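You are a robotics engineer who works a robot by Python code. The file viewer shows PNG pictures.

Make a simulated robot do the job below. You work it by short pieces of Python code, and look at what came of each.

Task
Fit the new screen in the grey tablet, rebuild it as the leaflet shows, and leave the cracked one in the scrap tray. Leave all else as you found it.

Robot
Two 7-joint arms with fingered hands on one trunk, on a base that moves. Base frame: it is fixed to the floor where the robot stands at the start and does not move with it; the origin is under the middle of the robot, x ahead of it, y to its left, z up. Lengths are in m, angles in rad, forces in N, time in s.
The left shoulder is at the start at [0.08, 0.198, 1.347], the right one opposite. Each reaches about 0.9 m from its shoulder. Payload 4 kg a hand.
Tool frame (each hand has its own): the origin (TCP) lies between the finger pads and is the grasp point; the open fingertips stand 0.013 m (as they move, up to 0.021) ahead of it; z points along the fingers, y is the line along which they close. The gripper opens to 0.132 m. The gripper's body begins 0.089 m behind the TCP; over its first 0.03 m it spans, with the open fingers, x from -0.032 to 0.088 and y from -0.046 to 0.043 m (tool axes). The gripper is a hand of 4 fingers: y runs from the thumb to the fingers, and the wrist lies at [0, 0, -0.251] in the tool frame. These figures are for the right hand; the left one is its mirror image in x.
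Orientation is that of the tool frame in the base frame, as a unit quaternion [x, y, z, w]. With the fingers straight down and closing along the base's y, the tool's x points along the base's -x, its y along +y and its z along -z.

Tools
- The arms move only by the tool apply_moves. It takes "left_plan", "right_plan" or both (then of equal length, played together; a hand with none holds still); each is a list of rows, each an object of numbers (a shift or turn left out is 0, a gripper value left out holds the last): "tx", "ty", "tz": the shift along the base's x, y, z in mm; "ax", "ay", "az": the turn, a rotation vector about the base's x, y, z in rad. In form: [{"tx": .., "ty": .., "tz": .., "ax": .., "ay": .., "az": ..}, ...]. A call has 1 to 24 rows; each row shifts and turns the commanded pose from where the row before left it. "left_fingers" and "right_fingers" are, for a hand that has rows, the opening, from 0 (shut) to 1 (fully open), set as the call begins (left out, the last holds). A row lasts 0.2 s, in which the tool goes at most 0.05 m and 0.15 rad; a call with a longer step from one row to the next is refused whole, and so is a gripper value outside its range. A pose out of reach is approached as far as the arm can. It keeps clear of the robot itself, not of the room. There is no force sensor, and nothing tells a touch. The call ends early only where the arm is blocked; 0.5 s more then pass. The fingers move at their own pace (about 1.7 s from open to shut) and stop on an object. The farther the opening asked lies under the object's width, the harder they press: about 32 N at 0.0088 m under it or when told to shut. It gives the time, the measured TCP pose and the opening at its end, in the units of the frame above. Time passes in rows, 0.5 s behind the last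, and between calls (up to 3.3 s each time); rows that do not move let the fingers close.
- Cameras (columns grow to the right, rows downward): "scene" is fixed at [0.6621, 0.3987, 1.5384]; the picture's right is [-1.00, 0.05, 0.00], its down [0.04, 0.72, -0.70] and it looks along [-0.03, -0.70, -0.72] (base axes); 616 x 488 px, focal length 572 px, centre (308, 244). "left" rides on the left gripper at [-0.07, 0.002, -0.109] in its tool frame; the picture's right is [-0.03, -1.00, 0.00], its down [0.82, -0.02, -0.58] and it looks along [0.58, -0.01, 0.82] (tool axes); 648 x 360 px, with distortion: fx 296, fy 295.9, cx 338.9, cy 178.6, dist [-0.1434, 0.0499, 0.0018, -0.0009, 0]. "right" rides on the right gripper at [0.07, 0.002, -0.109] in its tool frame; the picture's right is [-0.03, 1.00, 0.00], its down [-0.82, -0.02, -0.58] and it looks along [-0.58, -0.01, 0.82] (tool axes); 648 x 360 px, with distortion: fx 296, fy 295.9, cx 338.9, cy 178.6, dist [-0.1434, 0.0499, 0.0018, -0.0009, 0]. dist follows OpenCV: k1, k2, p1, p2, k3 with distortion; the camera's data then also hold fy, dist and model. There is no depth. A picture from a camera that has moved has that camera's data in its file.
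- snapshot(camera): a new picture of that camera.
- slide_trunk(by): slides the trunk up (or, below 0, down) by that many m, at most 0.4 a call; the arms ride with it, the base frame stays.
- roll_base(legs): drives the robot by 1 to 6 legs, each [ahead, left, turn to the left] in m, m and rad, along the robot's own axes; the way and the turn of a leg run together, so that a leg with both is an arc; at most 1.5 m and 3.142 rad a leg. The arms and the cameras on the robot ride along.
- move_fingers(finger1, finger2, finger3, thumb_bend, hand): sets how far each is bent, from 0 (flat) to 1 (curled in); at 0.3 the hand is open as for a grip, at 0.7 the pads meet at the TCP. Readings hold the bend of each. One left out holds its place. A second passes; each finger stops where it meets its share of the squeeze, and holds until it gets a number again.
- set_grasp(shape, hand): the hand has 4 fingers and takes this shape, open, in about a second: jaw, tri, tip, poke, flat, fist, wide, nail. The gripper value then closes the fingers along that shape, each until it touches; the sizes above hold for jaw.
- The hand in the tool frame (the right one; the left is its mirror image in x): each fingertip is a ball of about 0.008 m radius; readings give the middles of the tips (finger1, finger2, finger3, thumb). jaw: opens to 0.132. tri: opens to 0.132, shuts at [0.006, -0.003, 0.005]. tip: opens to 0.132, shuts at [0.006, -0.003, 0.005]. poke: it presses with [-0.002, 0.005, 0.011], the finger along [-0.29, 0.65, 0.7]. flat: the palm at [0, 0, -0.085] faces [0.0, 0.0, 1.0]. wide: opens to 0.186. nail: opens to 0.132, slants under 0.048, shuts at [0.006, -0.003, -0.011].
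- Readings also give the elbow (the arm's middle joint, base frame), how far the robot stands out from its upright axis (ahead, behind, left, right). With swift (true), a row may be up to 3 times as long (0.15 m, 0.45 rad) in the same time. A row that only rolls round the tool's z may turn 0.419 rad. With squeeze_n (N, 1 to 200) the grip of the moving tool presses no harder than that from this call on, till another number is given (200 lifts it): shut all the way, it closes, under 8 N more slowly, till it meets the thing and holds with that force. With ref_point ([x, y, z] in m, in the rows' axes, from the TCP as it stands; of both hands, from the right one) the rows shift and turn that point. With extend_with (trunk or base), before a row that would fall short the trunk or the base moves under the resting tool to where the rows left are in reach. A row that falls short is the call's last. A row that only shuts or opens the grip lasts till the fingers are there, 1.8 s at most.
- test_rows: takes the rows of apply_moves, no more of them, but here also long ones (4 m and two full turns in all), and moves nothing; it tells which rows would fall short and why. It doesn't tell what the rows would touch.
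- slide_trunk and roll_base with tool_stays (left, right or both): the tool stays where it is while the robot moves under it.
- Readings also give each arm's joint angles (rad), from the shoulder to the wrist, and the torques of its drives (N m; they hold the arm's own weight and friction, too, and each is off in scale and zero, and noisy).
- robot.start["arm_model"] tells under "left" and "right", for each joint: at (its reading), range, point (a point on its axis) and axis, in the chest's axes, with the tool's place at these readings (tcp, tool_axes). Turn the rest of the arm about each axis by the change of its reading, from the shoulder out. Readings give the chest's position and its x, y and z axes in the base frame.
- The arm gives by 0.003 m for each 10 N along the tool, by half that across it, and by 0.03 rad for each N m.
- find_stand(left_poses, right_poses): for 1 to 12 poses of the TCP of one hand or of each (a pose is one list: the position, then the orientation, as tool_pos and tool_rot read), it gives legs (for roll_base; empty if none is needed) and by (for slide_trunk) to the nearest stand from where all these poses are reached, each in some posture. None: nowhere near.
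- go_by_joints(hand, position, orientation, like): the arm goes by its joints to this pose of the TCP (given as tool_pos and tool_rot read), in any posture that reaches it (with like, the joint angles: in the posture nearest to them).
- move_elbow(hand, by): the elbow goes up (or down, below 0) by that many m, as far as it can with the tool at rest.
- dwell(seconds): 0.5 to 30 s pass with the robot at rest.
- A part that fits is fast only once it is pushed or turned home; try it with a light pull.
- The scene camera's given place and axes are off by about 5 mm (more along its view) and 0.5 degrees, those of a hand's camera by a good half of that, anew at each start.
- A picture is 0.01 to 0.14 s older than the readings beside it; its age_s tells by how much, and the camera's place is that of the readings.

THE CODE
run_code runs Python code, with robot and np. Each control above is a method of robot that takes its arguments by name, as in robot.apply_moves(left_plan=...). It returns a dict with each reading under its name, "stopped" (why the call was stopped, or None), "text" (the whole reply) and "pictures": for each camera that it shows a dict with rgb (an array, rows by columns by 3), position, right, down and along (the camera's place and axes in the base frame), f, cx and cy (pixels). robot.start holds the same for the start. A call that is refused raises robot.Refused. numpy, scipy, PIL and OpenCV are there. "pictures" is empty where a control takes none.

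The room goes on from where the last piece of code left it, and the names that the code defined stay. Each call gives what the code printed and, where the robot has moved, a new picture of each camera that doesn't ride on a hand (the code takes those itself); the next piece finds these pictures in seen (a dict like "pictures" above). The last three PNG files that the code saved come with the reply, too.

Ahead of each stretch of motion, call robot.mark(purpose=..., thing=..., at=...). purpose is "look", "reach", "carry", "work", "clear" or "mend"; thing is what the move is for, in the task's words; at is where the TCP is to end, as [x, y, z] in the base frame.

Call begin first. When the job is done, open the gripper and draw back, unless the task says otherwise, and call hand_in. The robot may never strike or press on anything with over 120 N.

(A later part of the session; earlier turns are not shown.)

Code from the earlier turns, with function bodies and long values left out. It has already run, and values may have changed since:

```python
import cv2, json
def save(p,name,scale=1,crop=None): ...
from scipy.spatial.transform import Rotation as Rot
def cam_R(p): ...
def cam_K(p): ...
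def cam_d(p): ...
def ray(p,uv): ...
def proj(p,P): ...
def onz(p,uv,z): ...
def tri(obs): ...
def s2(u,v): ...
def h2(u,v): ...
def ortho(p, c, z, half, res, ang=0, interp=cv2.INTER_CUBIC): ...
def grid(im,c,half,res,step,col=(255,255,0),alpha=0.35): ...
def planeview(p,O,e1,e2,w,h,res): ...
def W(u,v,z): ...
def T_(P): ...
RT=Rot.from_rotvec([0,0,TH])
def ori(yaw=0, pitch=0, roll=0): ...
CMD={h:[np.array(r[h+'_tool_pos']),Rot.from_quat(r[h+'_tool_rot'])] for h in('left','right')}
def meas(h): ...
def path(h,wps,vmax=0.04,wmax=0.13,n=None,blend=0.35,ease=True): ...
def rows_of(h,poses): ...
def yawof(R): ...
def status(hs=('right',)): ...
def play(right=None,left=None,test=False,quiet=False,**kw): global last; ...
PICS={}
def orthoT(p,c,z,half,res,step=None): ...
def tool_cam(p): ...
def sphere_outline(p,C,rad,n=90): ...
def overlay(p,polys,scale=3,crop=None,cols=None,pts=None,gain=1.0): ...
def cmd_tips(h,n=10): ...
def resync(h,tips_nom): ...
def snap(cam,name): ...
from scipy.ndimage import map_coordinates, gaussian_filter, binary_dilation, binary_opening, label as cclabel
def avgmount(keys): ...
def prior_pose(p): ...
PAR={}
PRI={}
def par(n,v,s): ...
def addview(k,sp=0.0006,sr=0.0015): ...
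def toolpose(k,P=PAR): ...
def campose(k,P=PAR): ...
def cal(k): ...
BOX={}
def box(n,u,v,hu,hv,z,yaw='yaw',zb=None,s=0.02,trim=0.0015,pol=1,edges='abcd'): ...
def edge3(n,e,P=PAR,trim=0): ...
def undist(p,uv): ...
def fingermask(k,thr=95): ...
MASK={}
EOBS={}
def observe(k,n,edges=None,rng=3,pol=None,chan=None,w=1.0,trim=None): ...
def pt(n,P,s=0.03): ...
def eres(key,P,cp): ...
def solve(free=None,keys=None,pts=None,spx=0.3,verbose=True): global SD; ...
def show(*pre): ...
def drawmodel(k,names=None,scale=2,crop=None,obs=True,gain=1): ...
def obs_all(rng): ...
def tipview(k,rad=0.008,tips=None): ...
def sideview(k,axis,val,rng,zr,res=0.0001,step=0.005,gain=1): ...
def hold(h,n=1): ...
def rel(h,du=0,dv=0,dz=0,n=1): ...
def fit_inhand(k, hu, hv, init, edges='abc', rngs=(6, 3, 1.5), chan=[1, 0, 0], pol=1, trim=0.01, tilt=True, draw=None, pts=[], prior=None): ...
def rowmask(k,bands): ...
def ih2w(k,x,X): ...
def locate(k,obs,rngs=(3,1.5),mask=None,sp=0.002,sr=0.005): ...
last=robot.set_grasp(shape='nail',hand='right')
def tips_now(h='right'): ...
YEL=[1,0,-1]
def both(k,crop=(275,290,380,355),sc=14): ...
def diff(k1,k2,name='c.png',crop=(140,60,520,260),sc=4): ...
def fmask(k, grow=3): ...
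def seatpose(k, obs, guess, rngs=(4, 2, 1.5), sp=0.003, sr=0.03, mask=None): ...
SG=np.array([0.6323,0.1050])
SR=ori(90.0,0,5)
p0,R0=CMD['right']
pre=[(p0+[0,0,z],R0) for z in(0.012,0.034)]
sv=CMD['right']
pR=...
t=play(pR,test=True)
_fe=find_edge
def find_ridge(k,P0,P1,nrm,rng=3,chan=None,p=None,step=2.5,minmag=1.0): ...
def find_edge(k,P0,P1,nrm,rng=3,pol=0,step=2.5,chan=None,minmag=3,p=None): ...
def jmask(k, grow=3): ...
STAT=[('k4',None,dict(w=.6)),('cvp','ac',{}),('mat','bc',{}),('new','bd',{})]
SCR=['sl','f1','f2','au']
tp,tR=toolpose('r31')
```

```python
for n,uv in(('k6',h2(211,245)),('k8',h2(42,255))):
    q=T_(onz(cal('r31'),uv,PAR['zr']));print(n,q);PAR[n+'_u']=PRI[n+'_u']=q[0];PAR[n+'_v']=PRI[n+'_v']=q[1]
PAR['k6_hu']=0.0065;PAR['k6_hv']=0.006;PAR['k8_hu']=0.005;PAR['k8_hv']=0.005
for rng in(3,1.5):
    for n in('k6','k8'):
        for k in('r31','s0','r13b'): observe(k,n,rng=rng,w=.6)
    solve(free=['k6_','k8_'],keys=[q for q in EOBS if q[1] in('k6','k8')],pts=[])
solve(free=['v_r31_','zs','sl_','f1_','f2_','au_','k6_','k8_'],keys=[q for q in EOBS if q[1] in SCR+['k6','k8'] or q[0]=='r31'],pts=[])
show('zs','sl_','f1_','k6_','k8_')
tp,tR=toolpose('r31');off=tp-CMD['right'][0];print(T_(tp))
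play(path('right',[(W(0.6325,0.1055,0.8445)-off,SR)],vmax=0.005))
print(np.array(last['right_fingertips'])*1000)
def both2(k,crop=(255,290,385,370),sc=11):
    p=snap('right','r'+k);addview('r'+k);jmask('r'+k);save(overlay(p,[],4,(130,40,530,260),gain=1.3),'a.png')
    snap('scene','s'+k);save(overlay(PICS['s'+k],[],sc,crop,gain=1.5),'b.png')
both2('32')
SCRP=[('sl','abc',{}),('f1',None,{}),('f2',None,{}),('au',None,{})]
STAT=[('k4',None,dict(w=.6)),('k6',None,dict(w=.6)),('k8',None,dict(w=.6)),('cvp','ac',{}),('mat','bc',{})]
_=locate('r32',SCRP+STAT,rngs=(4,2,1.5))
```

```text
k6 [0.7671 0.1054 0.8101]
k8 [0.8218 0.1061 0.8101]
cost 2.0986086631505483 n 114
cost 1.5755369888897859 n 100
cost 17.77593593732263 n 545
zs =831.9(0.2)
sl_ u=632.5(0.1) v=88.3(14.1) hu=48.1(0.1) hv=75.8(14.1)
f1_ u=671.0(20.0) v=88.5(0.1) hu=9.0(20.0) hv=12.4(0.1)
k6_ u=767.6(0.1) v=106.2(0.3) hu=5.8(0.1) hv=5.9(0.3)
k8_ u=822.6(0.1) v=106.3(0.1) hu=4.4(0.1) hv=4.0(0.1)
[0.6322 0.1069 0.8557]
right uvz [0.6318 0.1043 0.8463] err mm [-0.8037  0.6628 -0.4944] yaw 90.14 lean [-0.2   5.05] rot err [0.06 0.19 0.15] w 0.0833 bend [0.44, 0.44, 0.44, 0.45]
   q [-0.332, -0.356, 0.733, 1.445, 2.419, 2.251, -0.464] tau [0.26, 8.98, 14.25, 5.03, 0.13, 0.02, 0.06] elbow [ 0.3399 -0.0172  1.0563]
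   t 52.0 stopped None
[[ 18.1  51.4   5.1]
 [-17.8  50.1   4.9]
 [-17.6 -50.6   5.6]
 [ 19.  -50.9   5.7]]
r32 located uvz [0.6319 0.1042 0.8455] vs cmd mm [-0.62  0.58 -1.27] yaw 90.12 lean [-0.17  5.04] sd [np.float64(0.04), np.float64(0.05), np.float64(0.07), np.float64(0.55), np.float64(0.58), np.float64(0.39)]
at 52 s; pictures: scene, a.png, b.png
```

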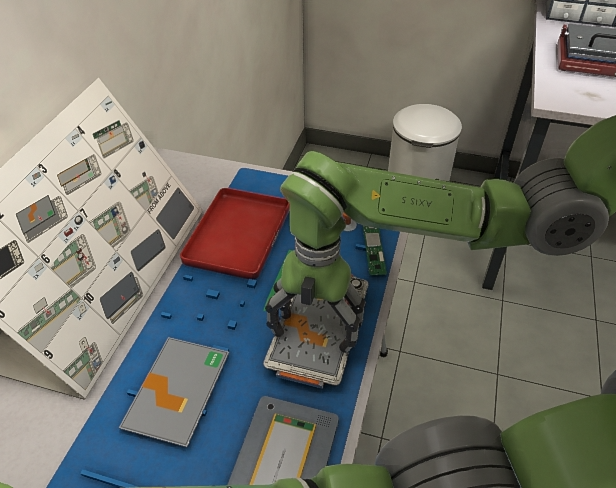

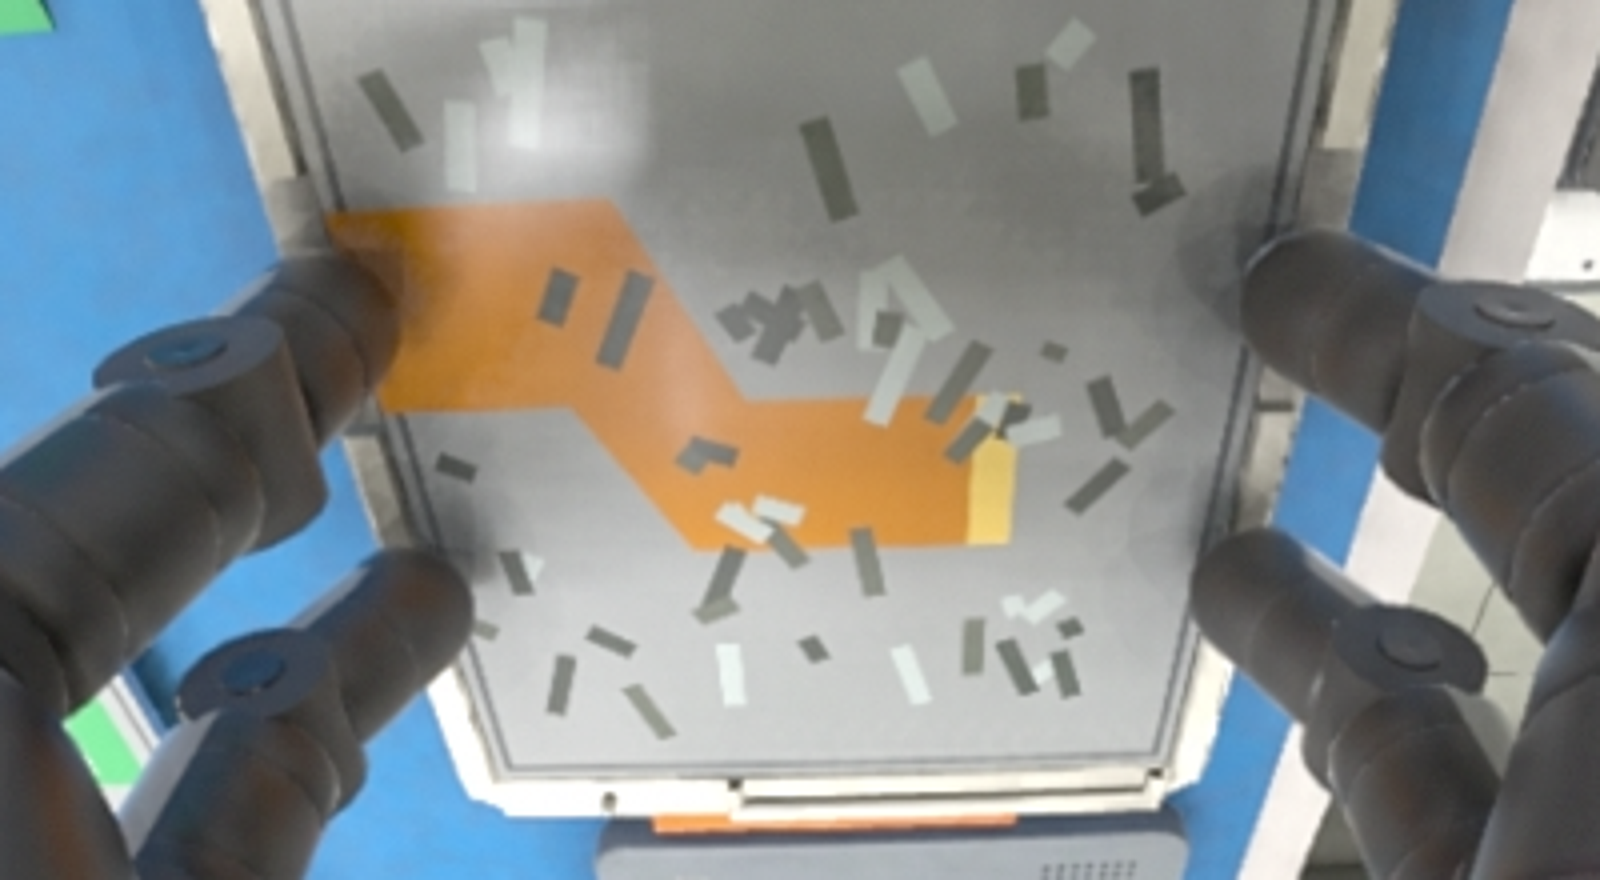

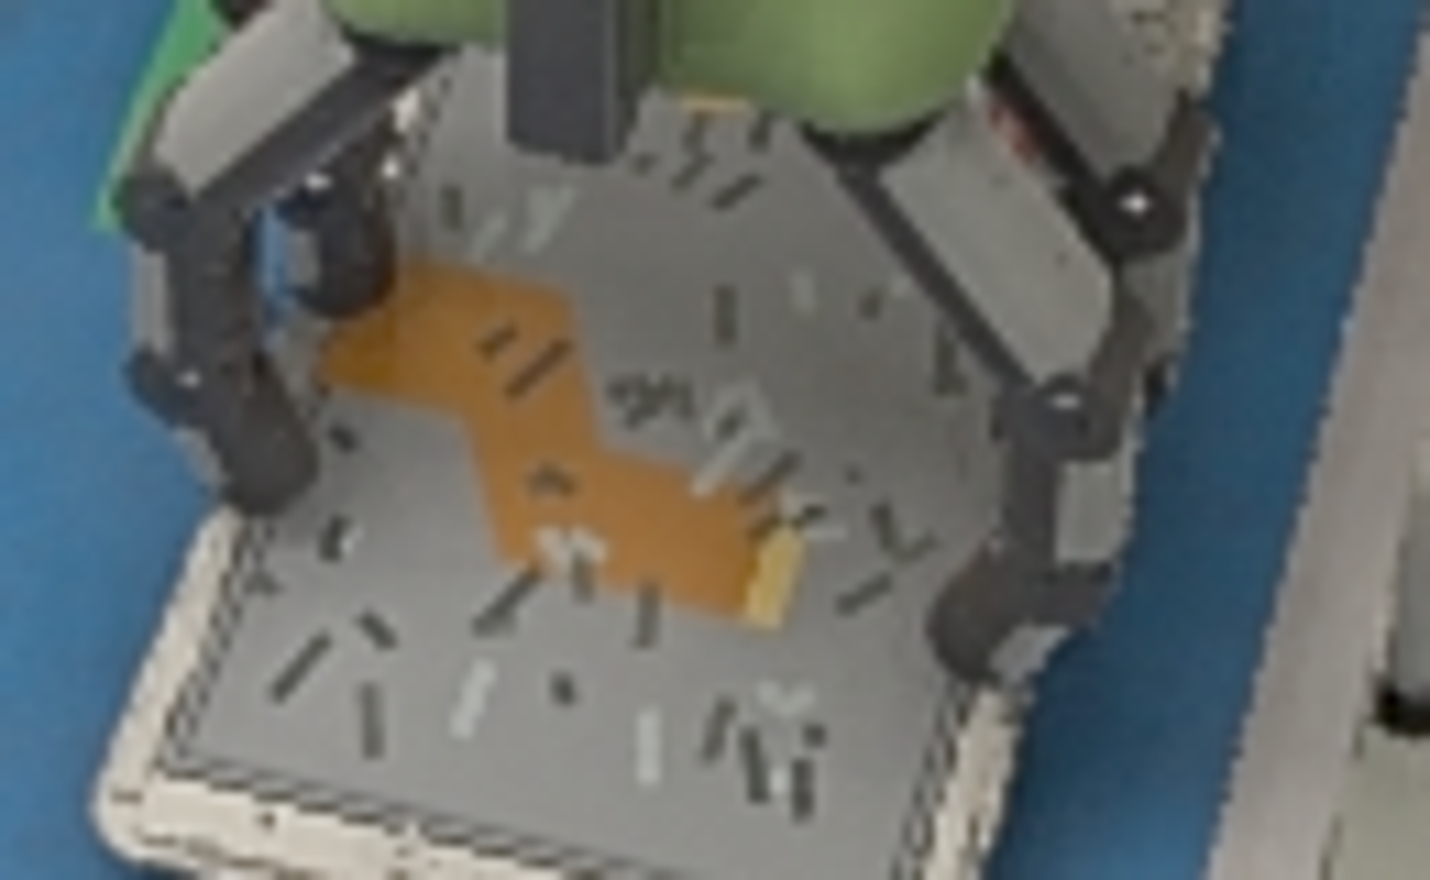

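```python
play(rel('right',du=0.0004,dz=-0.0015,n=1));print(np.array(last['right_fingertips'])*1000)
play(hold('right'),right_fingers=0,squeeze_n=16);print(np.array(last['right_fingertips'])*1000)
both2('33');_=locate('r33',STAT,rngs=(4,2,1.5))
SCR_SEAT=seatpose('r33',SCRP,(toolpose('r33')[0],SR))
```

```text
right uvz [0.6336 0.1031 0.8452] err mm [ 0.6775 -0.4822 -0.0944] yaw 90.14 lean [-0.11  4.99] rot err [-0.01  0.1   0.15] w 0.0851 bend [0.44, 0.44, 0.44, 0.44]
   q [-0.33, -0.351, 0.728, 1.442, 2.421, 2.246, -0.463] tau [0.17, 9.49, 12.76, 4.08, 0.04, -0.04, 0.08] elbow [ 0.3414 -0.0144  1.0569]
   t 52.6 stopped None
[[ 18.1  51.4   5.1]
 [-17.8  50.1   4.9]
 [-17.6 -50.6   5.6]
 [ 19.  -49.7   4.7]]
right uvz [0.6338 0.1032 0.8452] err mm [ 0.8664 -0.4165 -0.0944] yaw 90.14 lean [-0.18  4.89] rot err [-0.1   0.17  0.15] w 0.0773 bend [0.45, 0.49, 0.49, 0.46]
   q [-0.33, -0.349, 0.728, 1.44, 2.421, 2.246, -0.463] tau [0.31, 8.98, 12.9, 4.17, 0.01, -0.06, 0.0] elbow [ 0.3474 -0.016   1.0541]
   t 53.3 stopped None
[[ 18.2  49.2   4.8]
 [-17.6  42.3   3.1]
 [-17.8 -42.6   3.8]
 [ 18.9 -46.9   4.9]]
r33 located uvz [0.6332 0.1043 0.8447] vs cmd mm [ 0.26  0.66 -0.55] yaw 90.07 lean [-0.12  4.98] sd [np.float64(0.15), np.float64(0.12), np.float64(0.11), np.float64(0.69), np.float64(1.2), np.float64(0.6)]
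r33p located uvz [0.6333 0.1041 0.8446] vs cmd mm [ 0.07 -0.15 -0.15] yaw 90.16 lean [-0.15  5.01] sd [np.float64(0.1), np.float64(0.08), np.float64(0.09), np.float64(1.84), np.float64(3.73), np.float64(1.61)]
at 53 s; pictures: scene, a.png, b.png
```

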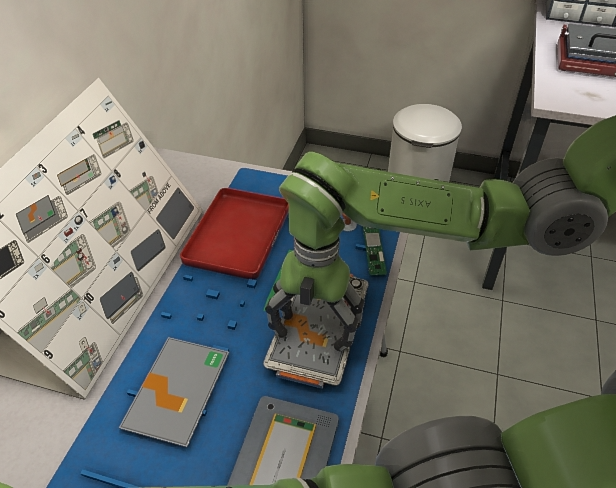

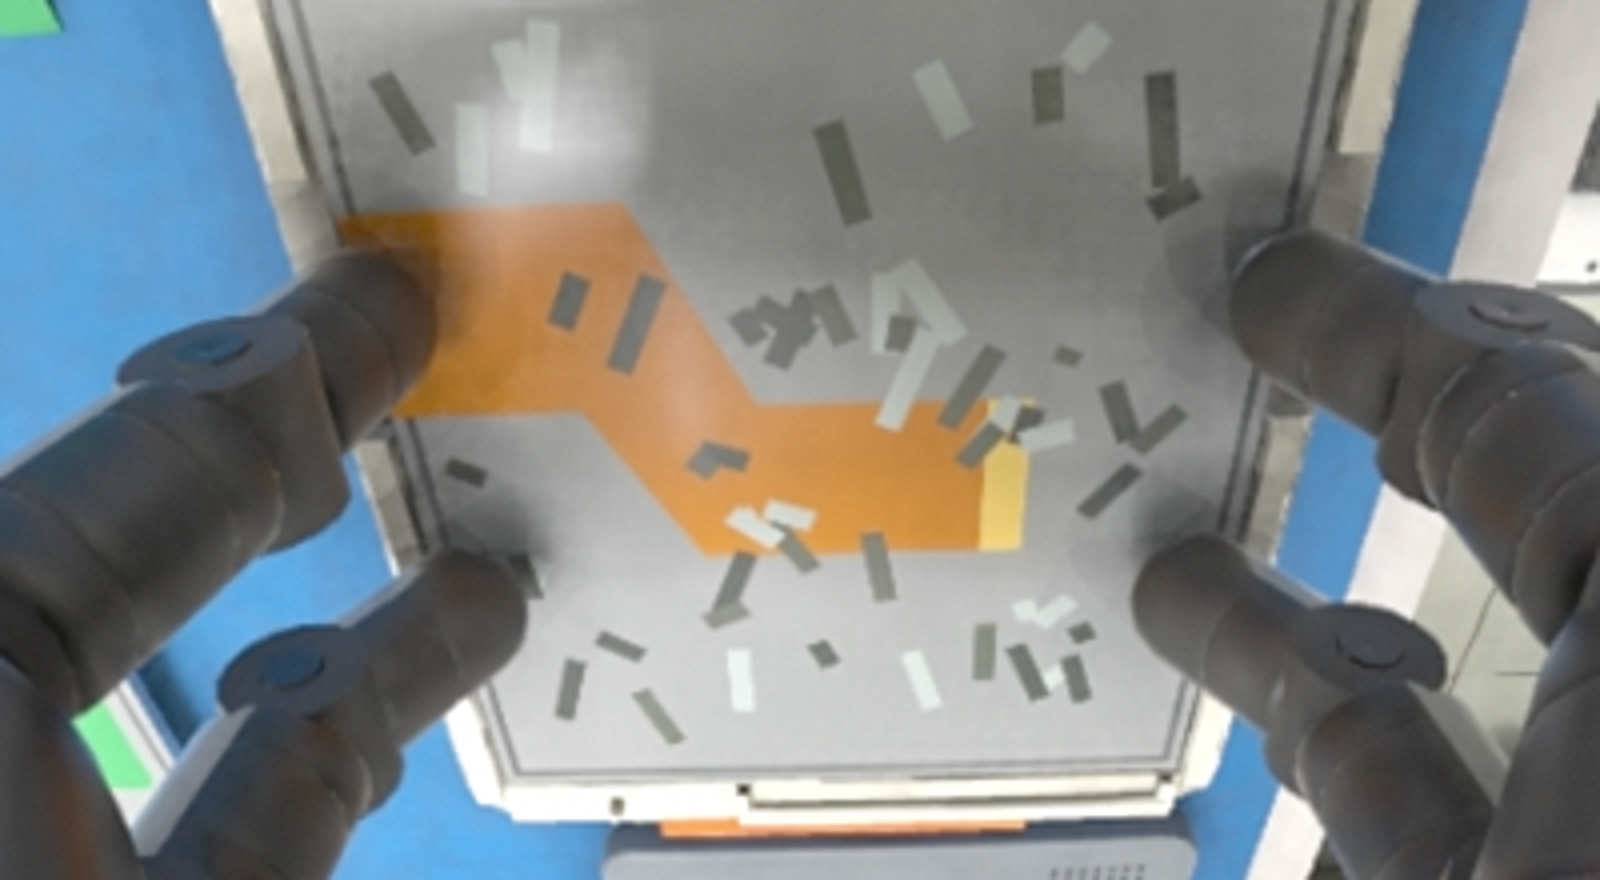

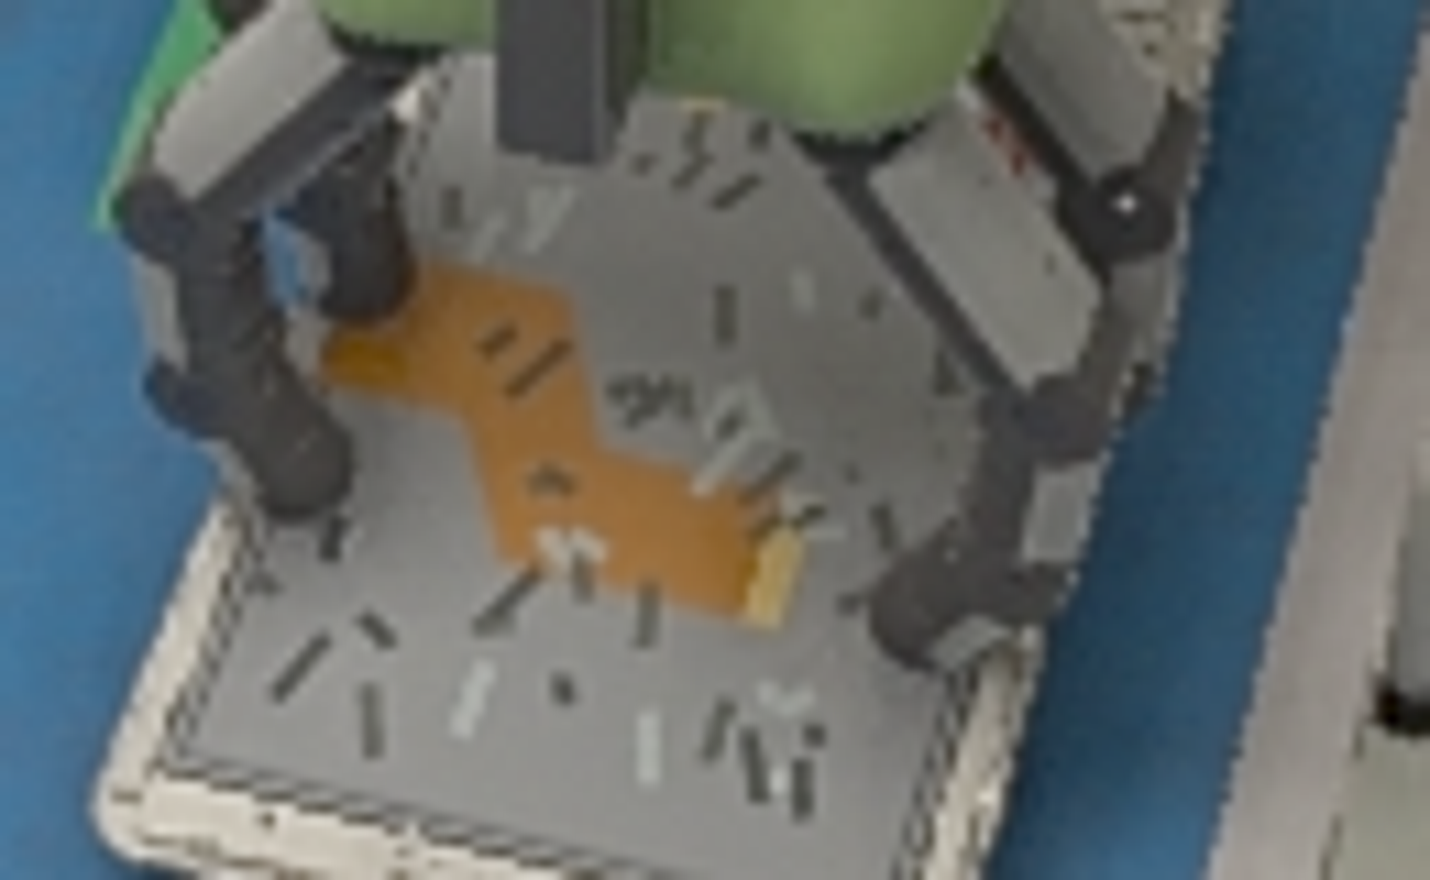

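```python
robot.mark(purpose='work',thing='cracked screen',at=(CMD['right'][0]+[0,0,0.01]).tolist())
play(rel('right',dz=0.010,n=5));print(np.array(last['right_fingertips'])*1000)
both2('34',crop=(250,265,385,395),sc=8)
_=seatpose('r34',SCRP,SCR_SEAT,rngs=(5,3,1.5))
```

```text
right uvz [0.6322 0.1024 0.854 ] err mm [-0.7677 -1.1973 -1.2944] yaw 90.21 lean [-0.21  5.06] rot err [0.06 0.19 0.22] w 0.0763 bend [0.46, 0.68, 0.68, 0.37]
   q [-0.328, -0.363, 0.756, 1.449, 2.398, 2.285, -0.487] tau [-0.2, 11.09, 14.15, 4.97, 0.13, 0.06, 0.03] elbow [ 0.3432 -0.0174  1.0629]
   t 54.8 stopped None
[[ 18.2  49.2   4.8]
 [-17.8  20.1 -10.7]
 [-17.4 -21.2 -10.9]
 [ 19.5 -60.2   5.7]]
r34p located uvz [0.6302 0.1052 0.8464] vs cmd mm [-3.12  1.12  1.85] yaw 90.26 lean [4.36 4.57] sd [np.float64(0.17), np.float64(0.12), np.float64(0.15), np.float64(2.51), np.float64(6.36), np.float64(2.13)]
at 56 s; pictures: scene, a.png, b.png
```

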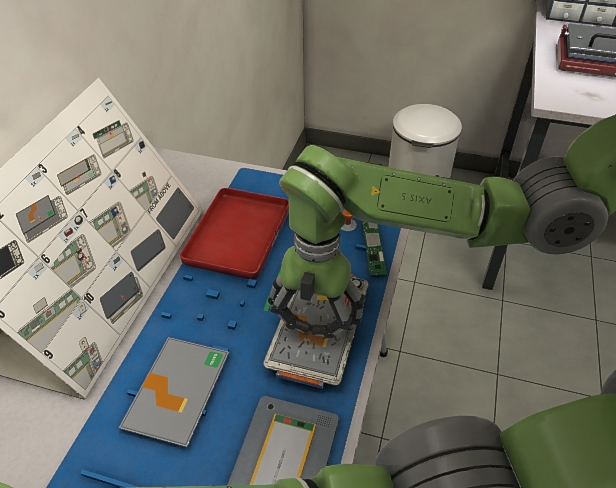

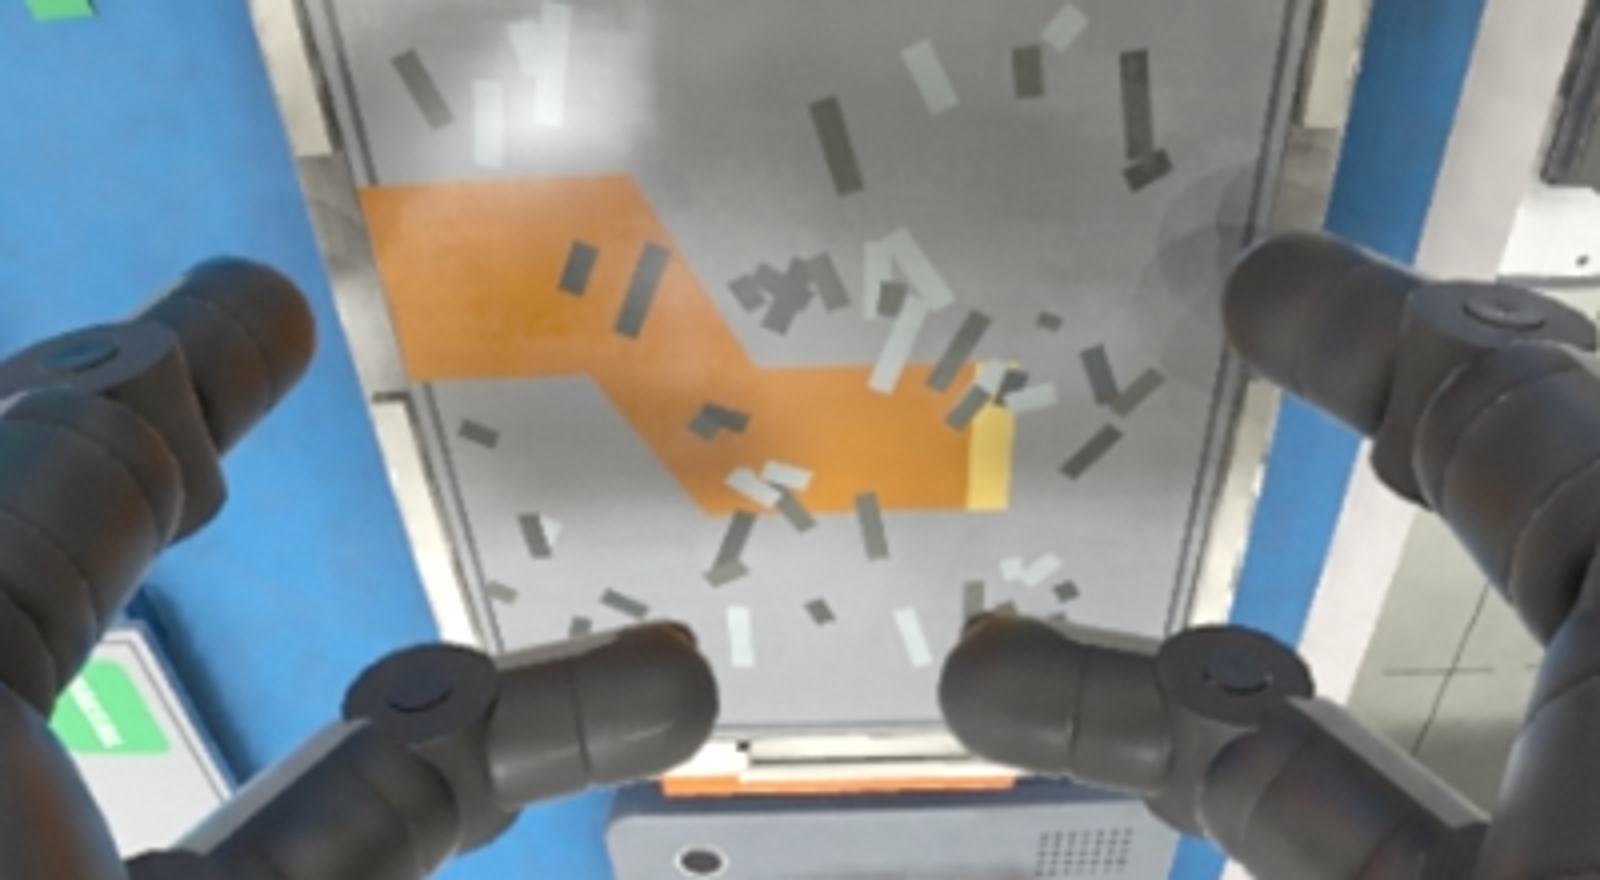

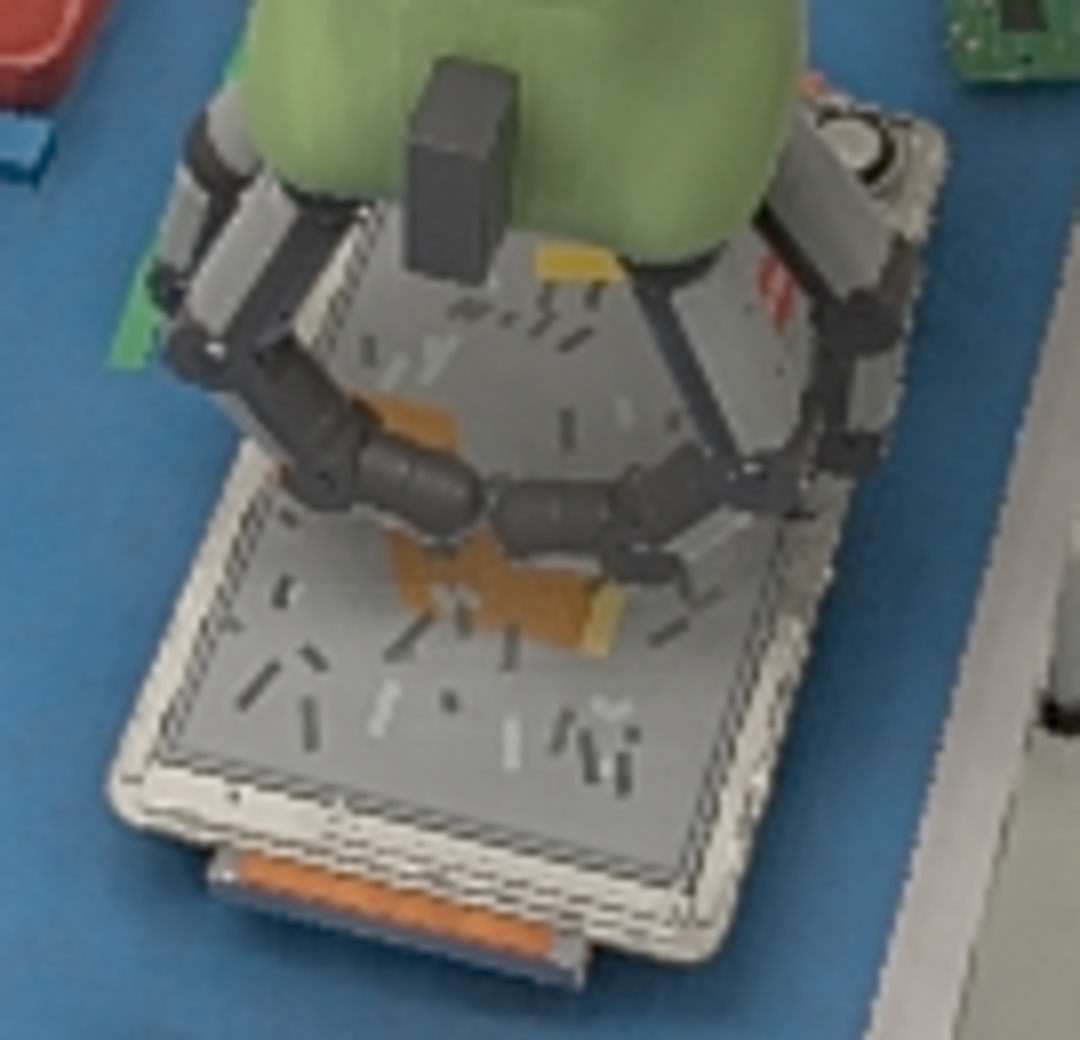

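```python
print(tips_now()*1000)
p=snap('right','r34b');addview('r34b');save(p,'a.png',2)
snap('scene','s34b');save(overlay(PICS['s34b'],[],8,(250,265,385,395),gain=1.5),'b.png')
print(last['text'])
```

```text
[[ 18.4307  12.1649 -10.2008]
 [-17.6591   7.1435  -9.0008]
 [-17.4959  -5.4615  -9.015 ]
 [ 19.1968 -71.5543   6.8473]]
time: 54.8
left_tool_pos: [0.8524, 0.2979, 0.9609]
left_tool_rot: [-0.008, 1.0, 0.001, 0.001]
left_grip_width: 0.1319
left_shape: jaw
left_bend: [0.3, 0.3, 0.3, 0.3]
left_fingertips: [[-0.0186, 0.0744, 0.005], [0.0172, 0.0745, 0.005], [0.0179, -0.0743, 0.0057], [-0.0176, -0.0741, 0.0046]]
left_joint angles: [0.459, -0.133, 1.201, 0.862, 2.162, 2.492, -2.655]
left_joint torques: [0.9, 12.18, 11.09, 6.38, 0.1, 0.03, -0.03]
left_elbow: [0.551, 0.2616, 1.142]
right_tool_pos: [0.6307, -0.1112, 0.854]
right_tool_rot: [-0.58, 0.813, 0.027, 0.035]
right_grip_width: 0.0763
right_shape: nail
right_bend: [0.46, 0.68, 0.68, 0.37]
right_fingertips: [[0.0182, 0.0492, 0.0048], [-0.0178, 0.0201, -0.0107], [-0.0174, -0.0212, -0.0109], [0.0195, -0.0602, 0.0057]]
right_joint angles: [-0.328, -0.363, 0.756, 1.449, 2.398, 2.285, -0.487]
right_joint torques: [-0.2, 11.09, 14.15, 4.97, 0.13, 0.06, 0.03]
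right_elbow: [0.3184, -0.1293, 1.0629]
right joints allow a turn about the tool's z of: [3.491, -2.618]
trunk travel left (down, up): [-0.766, 0.074]
robot x, y, heading: [0.2712, 0.0831, -0.336]
stands out: [0.569, 0.275, 0.481, 0.284]
chest position: [0.274, 0.085, 1.3574]
chest axes: [[0.9433, -0.3319, -0.0017], [0.3319, 0.9433, -0.0007], [0.0018, 0.0001, 1.0]]
at 60 s; pictures: scene, a.png, b.png
```

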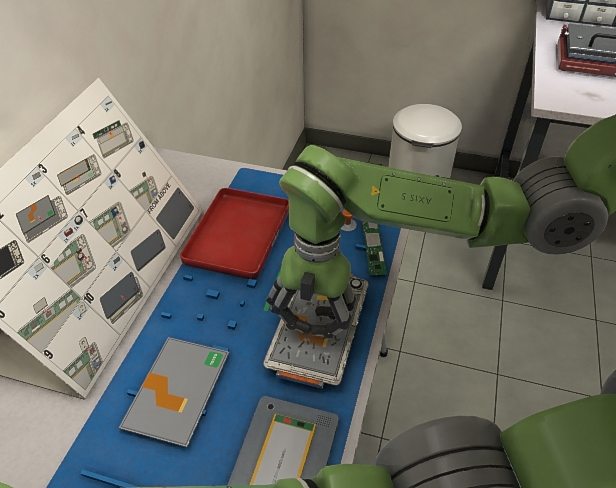

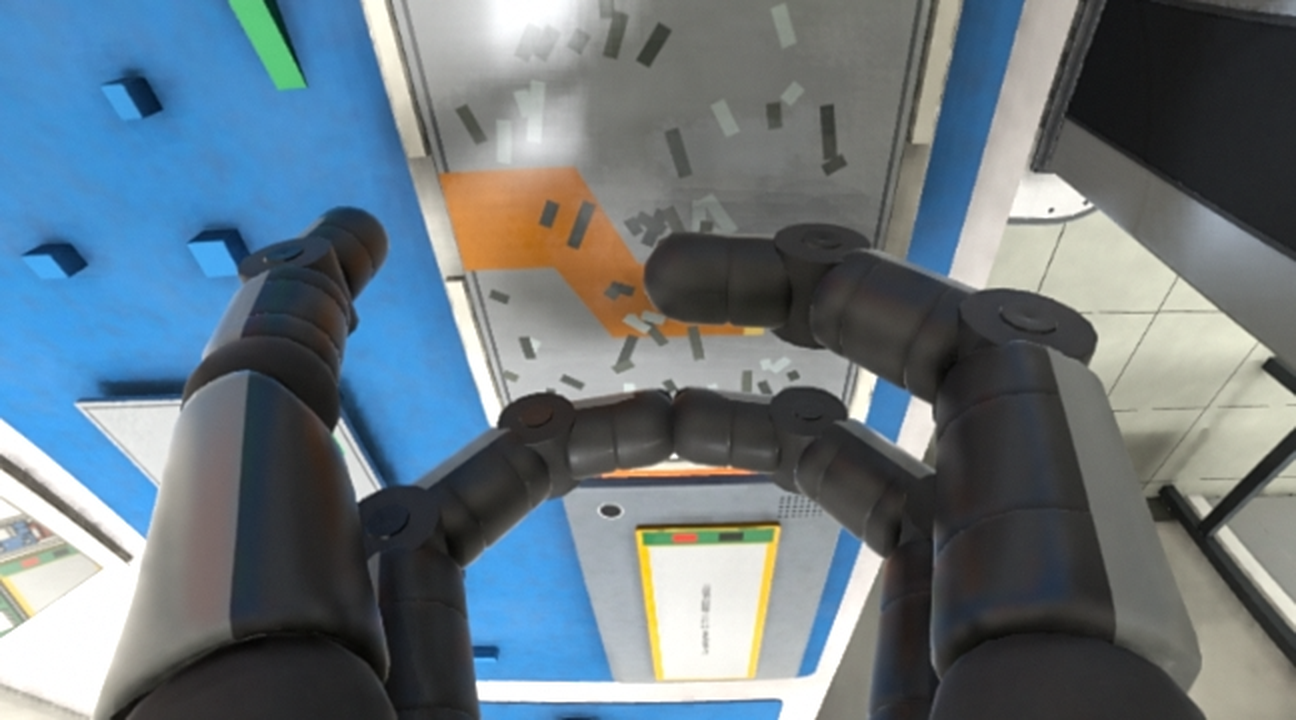

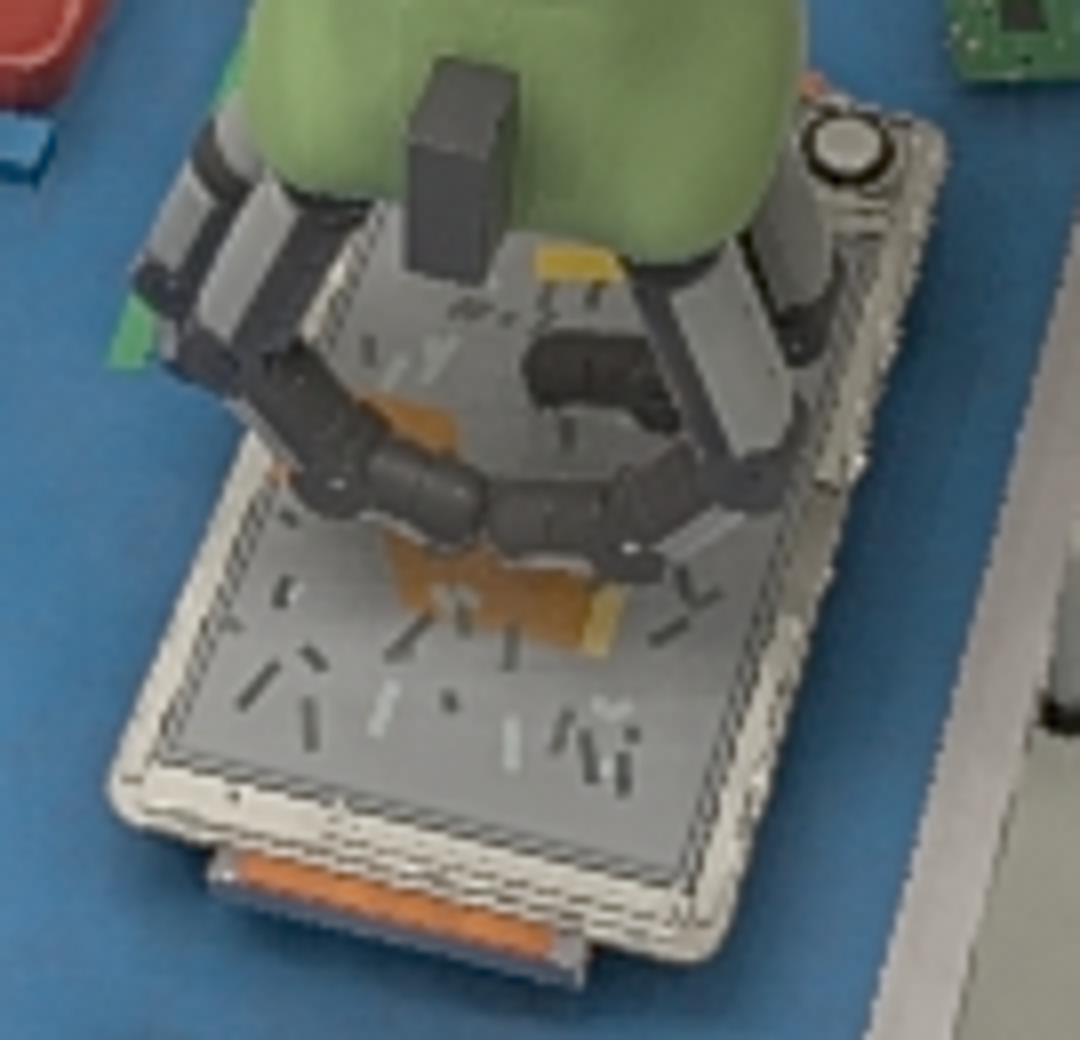

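```python
robot.mark(purpose='mend',thing='cracked screen',at=W(0.6325,0.105,0.8445).tolist())
play(hold('right'),right_fingers=0.645,squeeze_n=30);print(np.array(last['right_fingertips'])*1000);print(tips_now()*1000)
```

```text
right uvz [0.6323 0.1024 0.854 ] err mm [-0.6733 -1.1644 -1.2944] yaw 90.21 lean [-0.21  5.06] rot err [0.06 0.19 0.22] w 0.084 bend [0.44, 0.45, 0.45, 0.45]
   q [-0.328, -0.361, 0.756, 1.447, 2.398, 2.285, -0.487] tau [0.06, 10.12, 14.45, 5.58, 0.14, 0.03, 0.04] elbow [ 0.3432 -0.0174  1.0629]
   t 60.9 stopped None
[[ 18.8  50.3   5.3]
 [-17.9  49.3   5.4]
 [-18.3 -50.2   4.8]
 [ 19.3 -50.6   5.5]]
[[ 18.4241  50.9883   5.9111]
 [-17.6985  51.0261   5.9596]
 [-17.735  -48.8154   5.9628]
 [ 19.272  -50.0034   6.0377]]
at 61 s; pictures: scene
```

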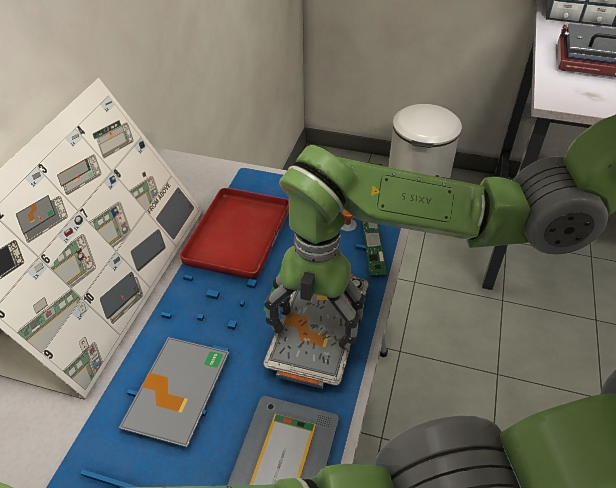

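```python
play(rel('right',du=-0.0003,dz=-0.010,n=3));print(np.array(last['right_fingertips'])*1000)
both2('35');_=locate('r35',STAT+SCRP,rngs=(4,2,1.5))
last=robot.move_fingers(finger1=0.55,thumb_bend=0.55,hand='right');status();print(np.array(last['right_fingertips'])*1000)
both2('36');_=locate('r36',STAT,rngs=(4,2,1.5))
SCR_SEAT=seatpose('r36',SCRP,(toolpose('r36')[0],SR))
```

```text
right uvz [0.6309 0.103  0.8466] err mm [-1.7409 -0.5818  1.3056] yaw 90.14 lean [-0.2   5.05] rot err [0.06 0.19 0.15] w 0.0838 bend [0.44, 0.45, 0.45, 0.45]
   q [-0.33, -0.354, 0.73, 1.445, 2.421, 2.248, -0.464] tau [-0.59, 9.66, 12.75, 4.52, 0.34, -0.03, 0.08] elbow [ 0.3436 -0.0167  1.0577]
   t 61.8 stopped None
[[ 18.8  50.3   5.3]
 [-17.9  49.3   5.4]
 [-17.6 -50.3   6.6]
 [ 19.3 -50.6   5.5]]
r35 located uvz [0.6319 0.1033 0.8446] vs cmd mm [-0.74 -0.28 -0.69] yaw 90.11 lean [-0.15  5.01] sd [np.float64(0.04), np.float64(0.06), np.float64(0.07), np.float64(0.55), np.float64(0.59), np.float64(0.39)]
right uvz [0.6334 0.1027 0.846 ] err mm [ 0.7929 -0.8642  0.7056] yaw 90.14 lean [0.08 4.86] rot err [-0.14 -0.09  0.14] w 0.0791 bend [0.45, 0.45, 0.45, 0.5]
   q [-0.33, -0.354, 0.73, 1.445, 2.419, 2.246, -0.464] tau [-0.31, 6.67, 11.05, 3.32, 0.59, 0.79, 0.04] elbow [ 0.3426 -0.0181  1.0557]
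   t 62.7 stopped None
[[ 17.6  48.7   6.2]
 [-17.9  49.3   5.4]
 [-17.6 -49.9   5.2]
 [ 20.  -44.9   7.2]]
r36 located uvz [0.6335 0.1036 0.8455] vs cmd mm [0.88 0.04 0.22] yaw 90.15 lean [0.07 4.89] sd [np.float64(0.15), np.float64(0.12), np.float64(0.11), np.float64(0.69), np.float64(1.18), np.float64(0.6)]
r36p located uvz [0.6336 0.1035 0.8454] vs cmd mm [ 0.07 -0.13 -0.14] yaw 90.23 lean [0.05 4.96] sd [np.float64(0.1), np.float64(0.08), np.float64(0.1), np.float64(1.81), np.float64(3.57), np.float64(1.5)]
at 63 s; pictures: scene, a.png, b.png
```

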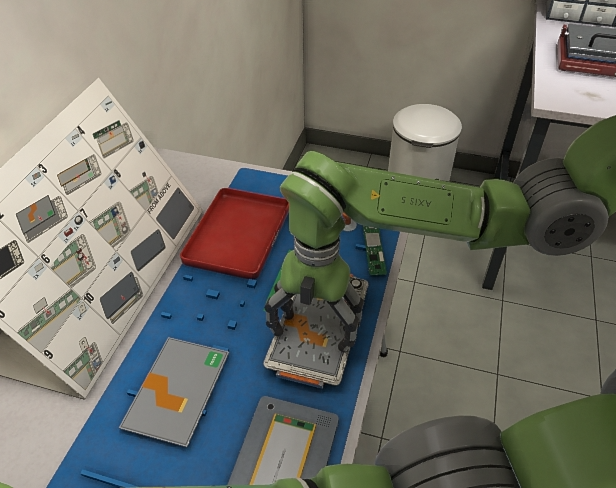

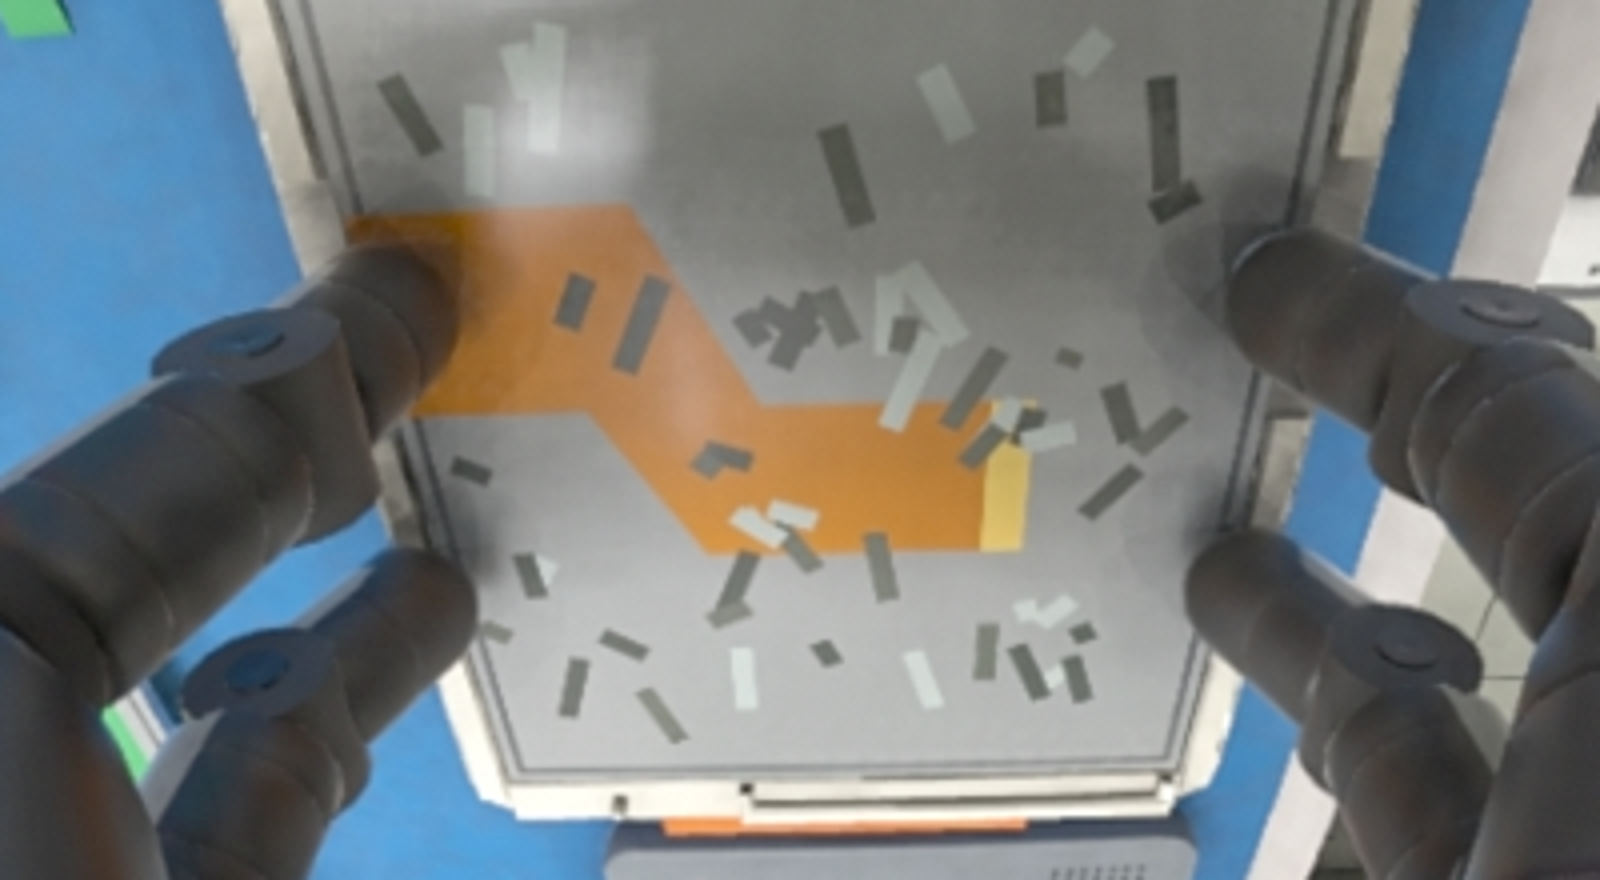

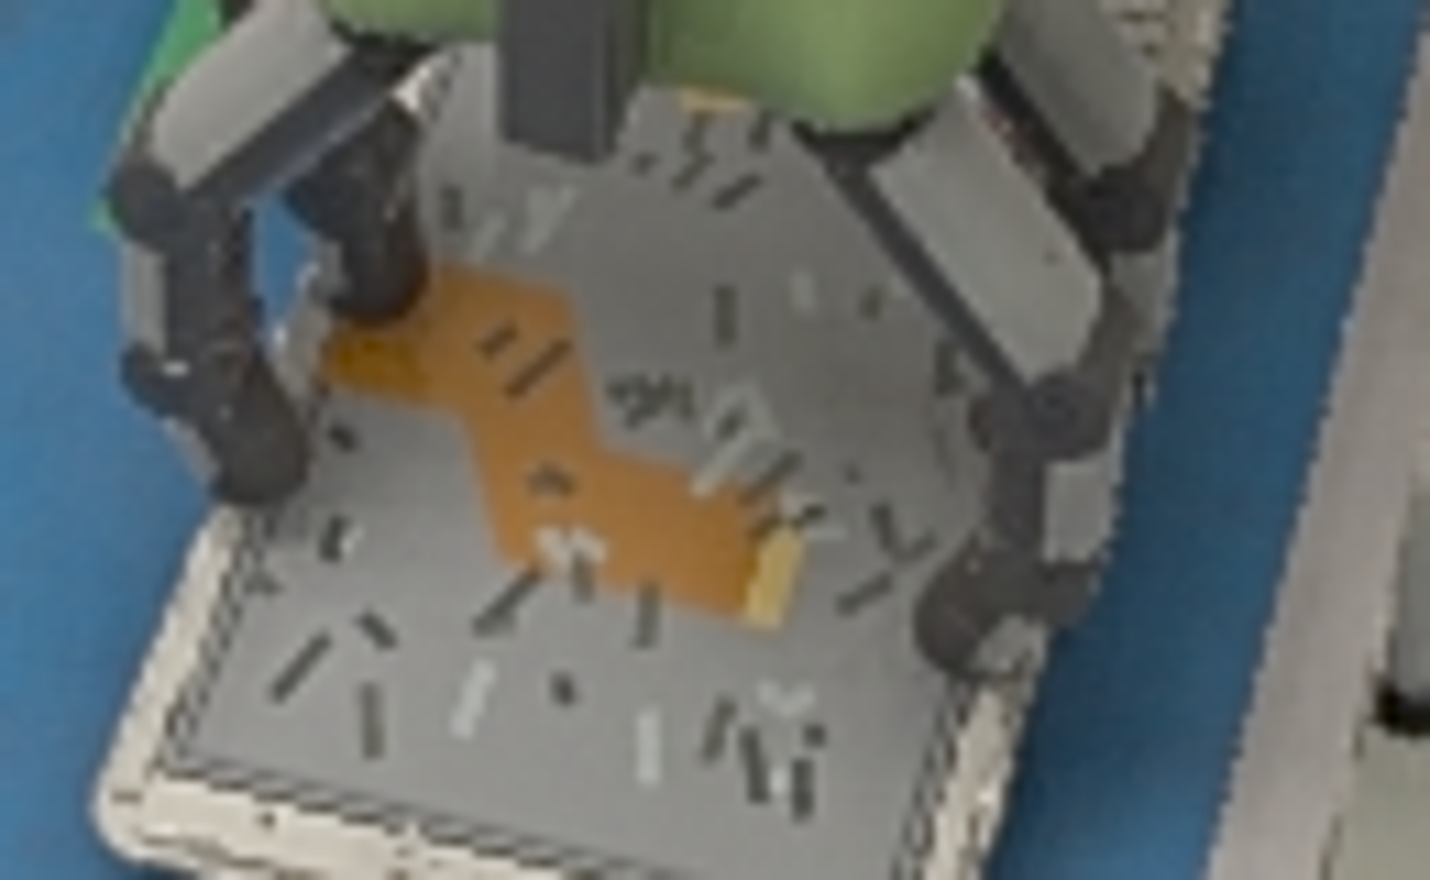

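```python
robot.mark(purpose='work',thing='cracked screen',at=(CMD['right'][0]+[0,0,0.009]).tolist())
play(rel('right',dz=0.009,n=5));print(np.array(last['right_fingertips'])*1000)
both2('37',crop=(250,265,385,395),sc=8)
_=seatpose('r37',SCRP,SCR_SEAT,rngs=(5,3,1.5))
```

```text
right uvz [0.6321 0.1026 0.8535] err mm [-0.5335 -1.0084 -0.7944] yaw 90.05 lean [0.21 5.04] rot err [ 0.05 -0.22  0.04] w 0.0786 bend [0.45, 0.45, 0.45, 0.5]
   q [-0.33, -0.367, 0.749, 1.457, 2.403, 2.272, -0.475] tau [-1.23, 8.01, 13.87, 5.68, 0.63, 0.52, 0.0] elbow [ 0.3407 -0.0186  1.0581]
   t 64.2 stopped None
[[ 17.6  48.7   6.2]
 [-17.9  49.3   5.4]
 [-18.3 -51.6   6.5]
 [ 18.8 -44.6   6.6]]
r37p located uvz [0.6337 0.1025 0.8475] vs cmd mm [ 0.08 -1.03  2.09] yaw 90.51 lean [-0.14  9.25] sd [np.float64(0.11), np.float64(0.09), np.float64(0.09), np.float64(1.68), np.float64(3.42), np.float64(1.38)]
at 64 s; pictures: scene, a.png, b.png
```

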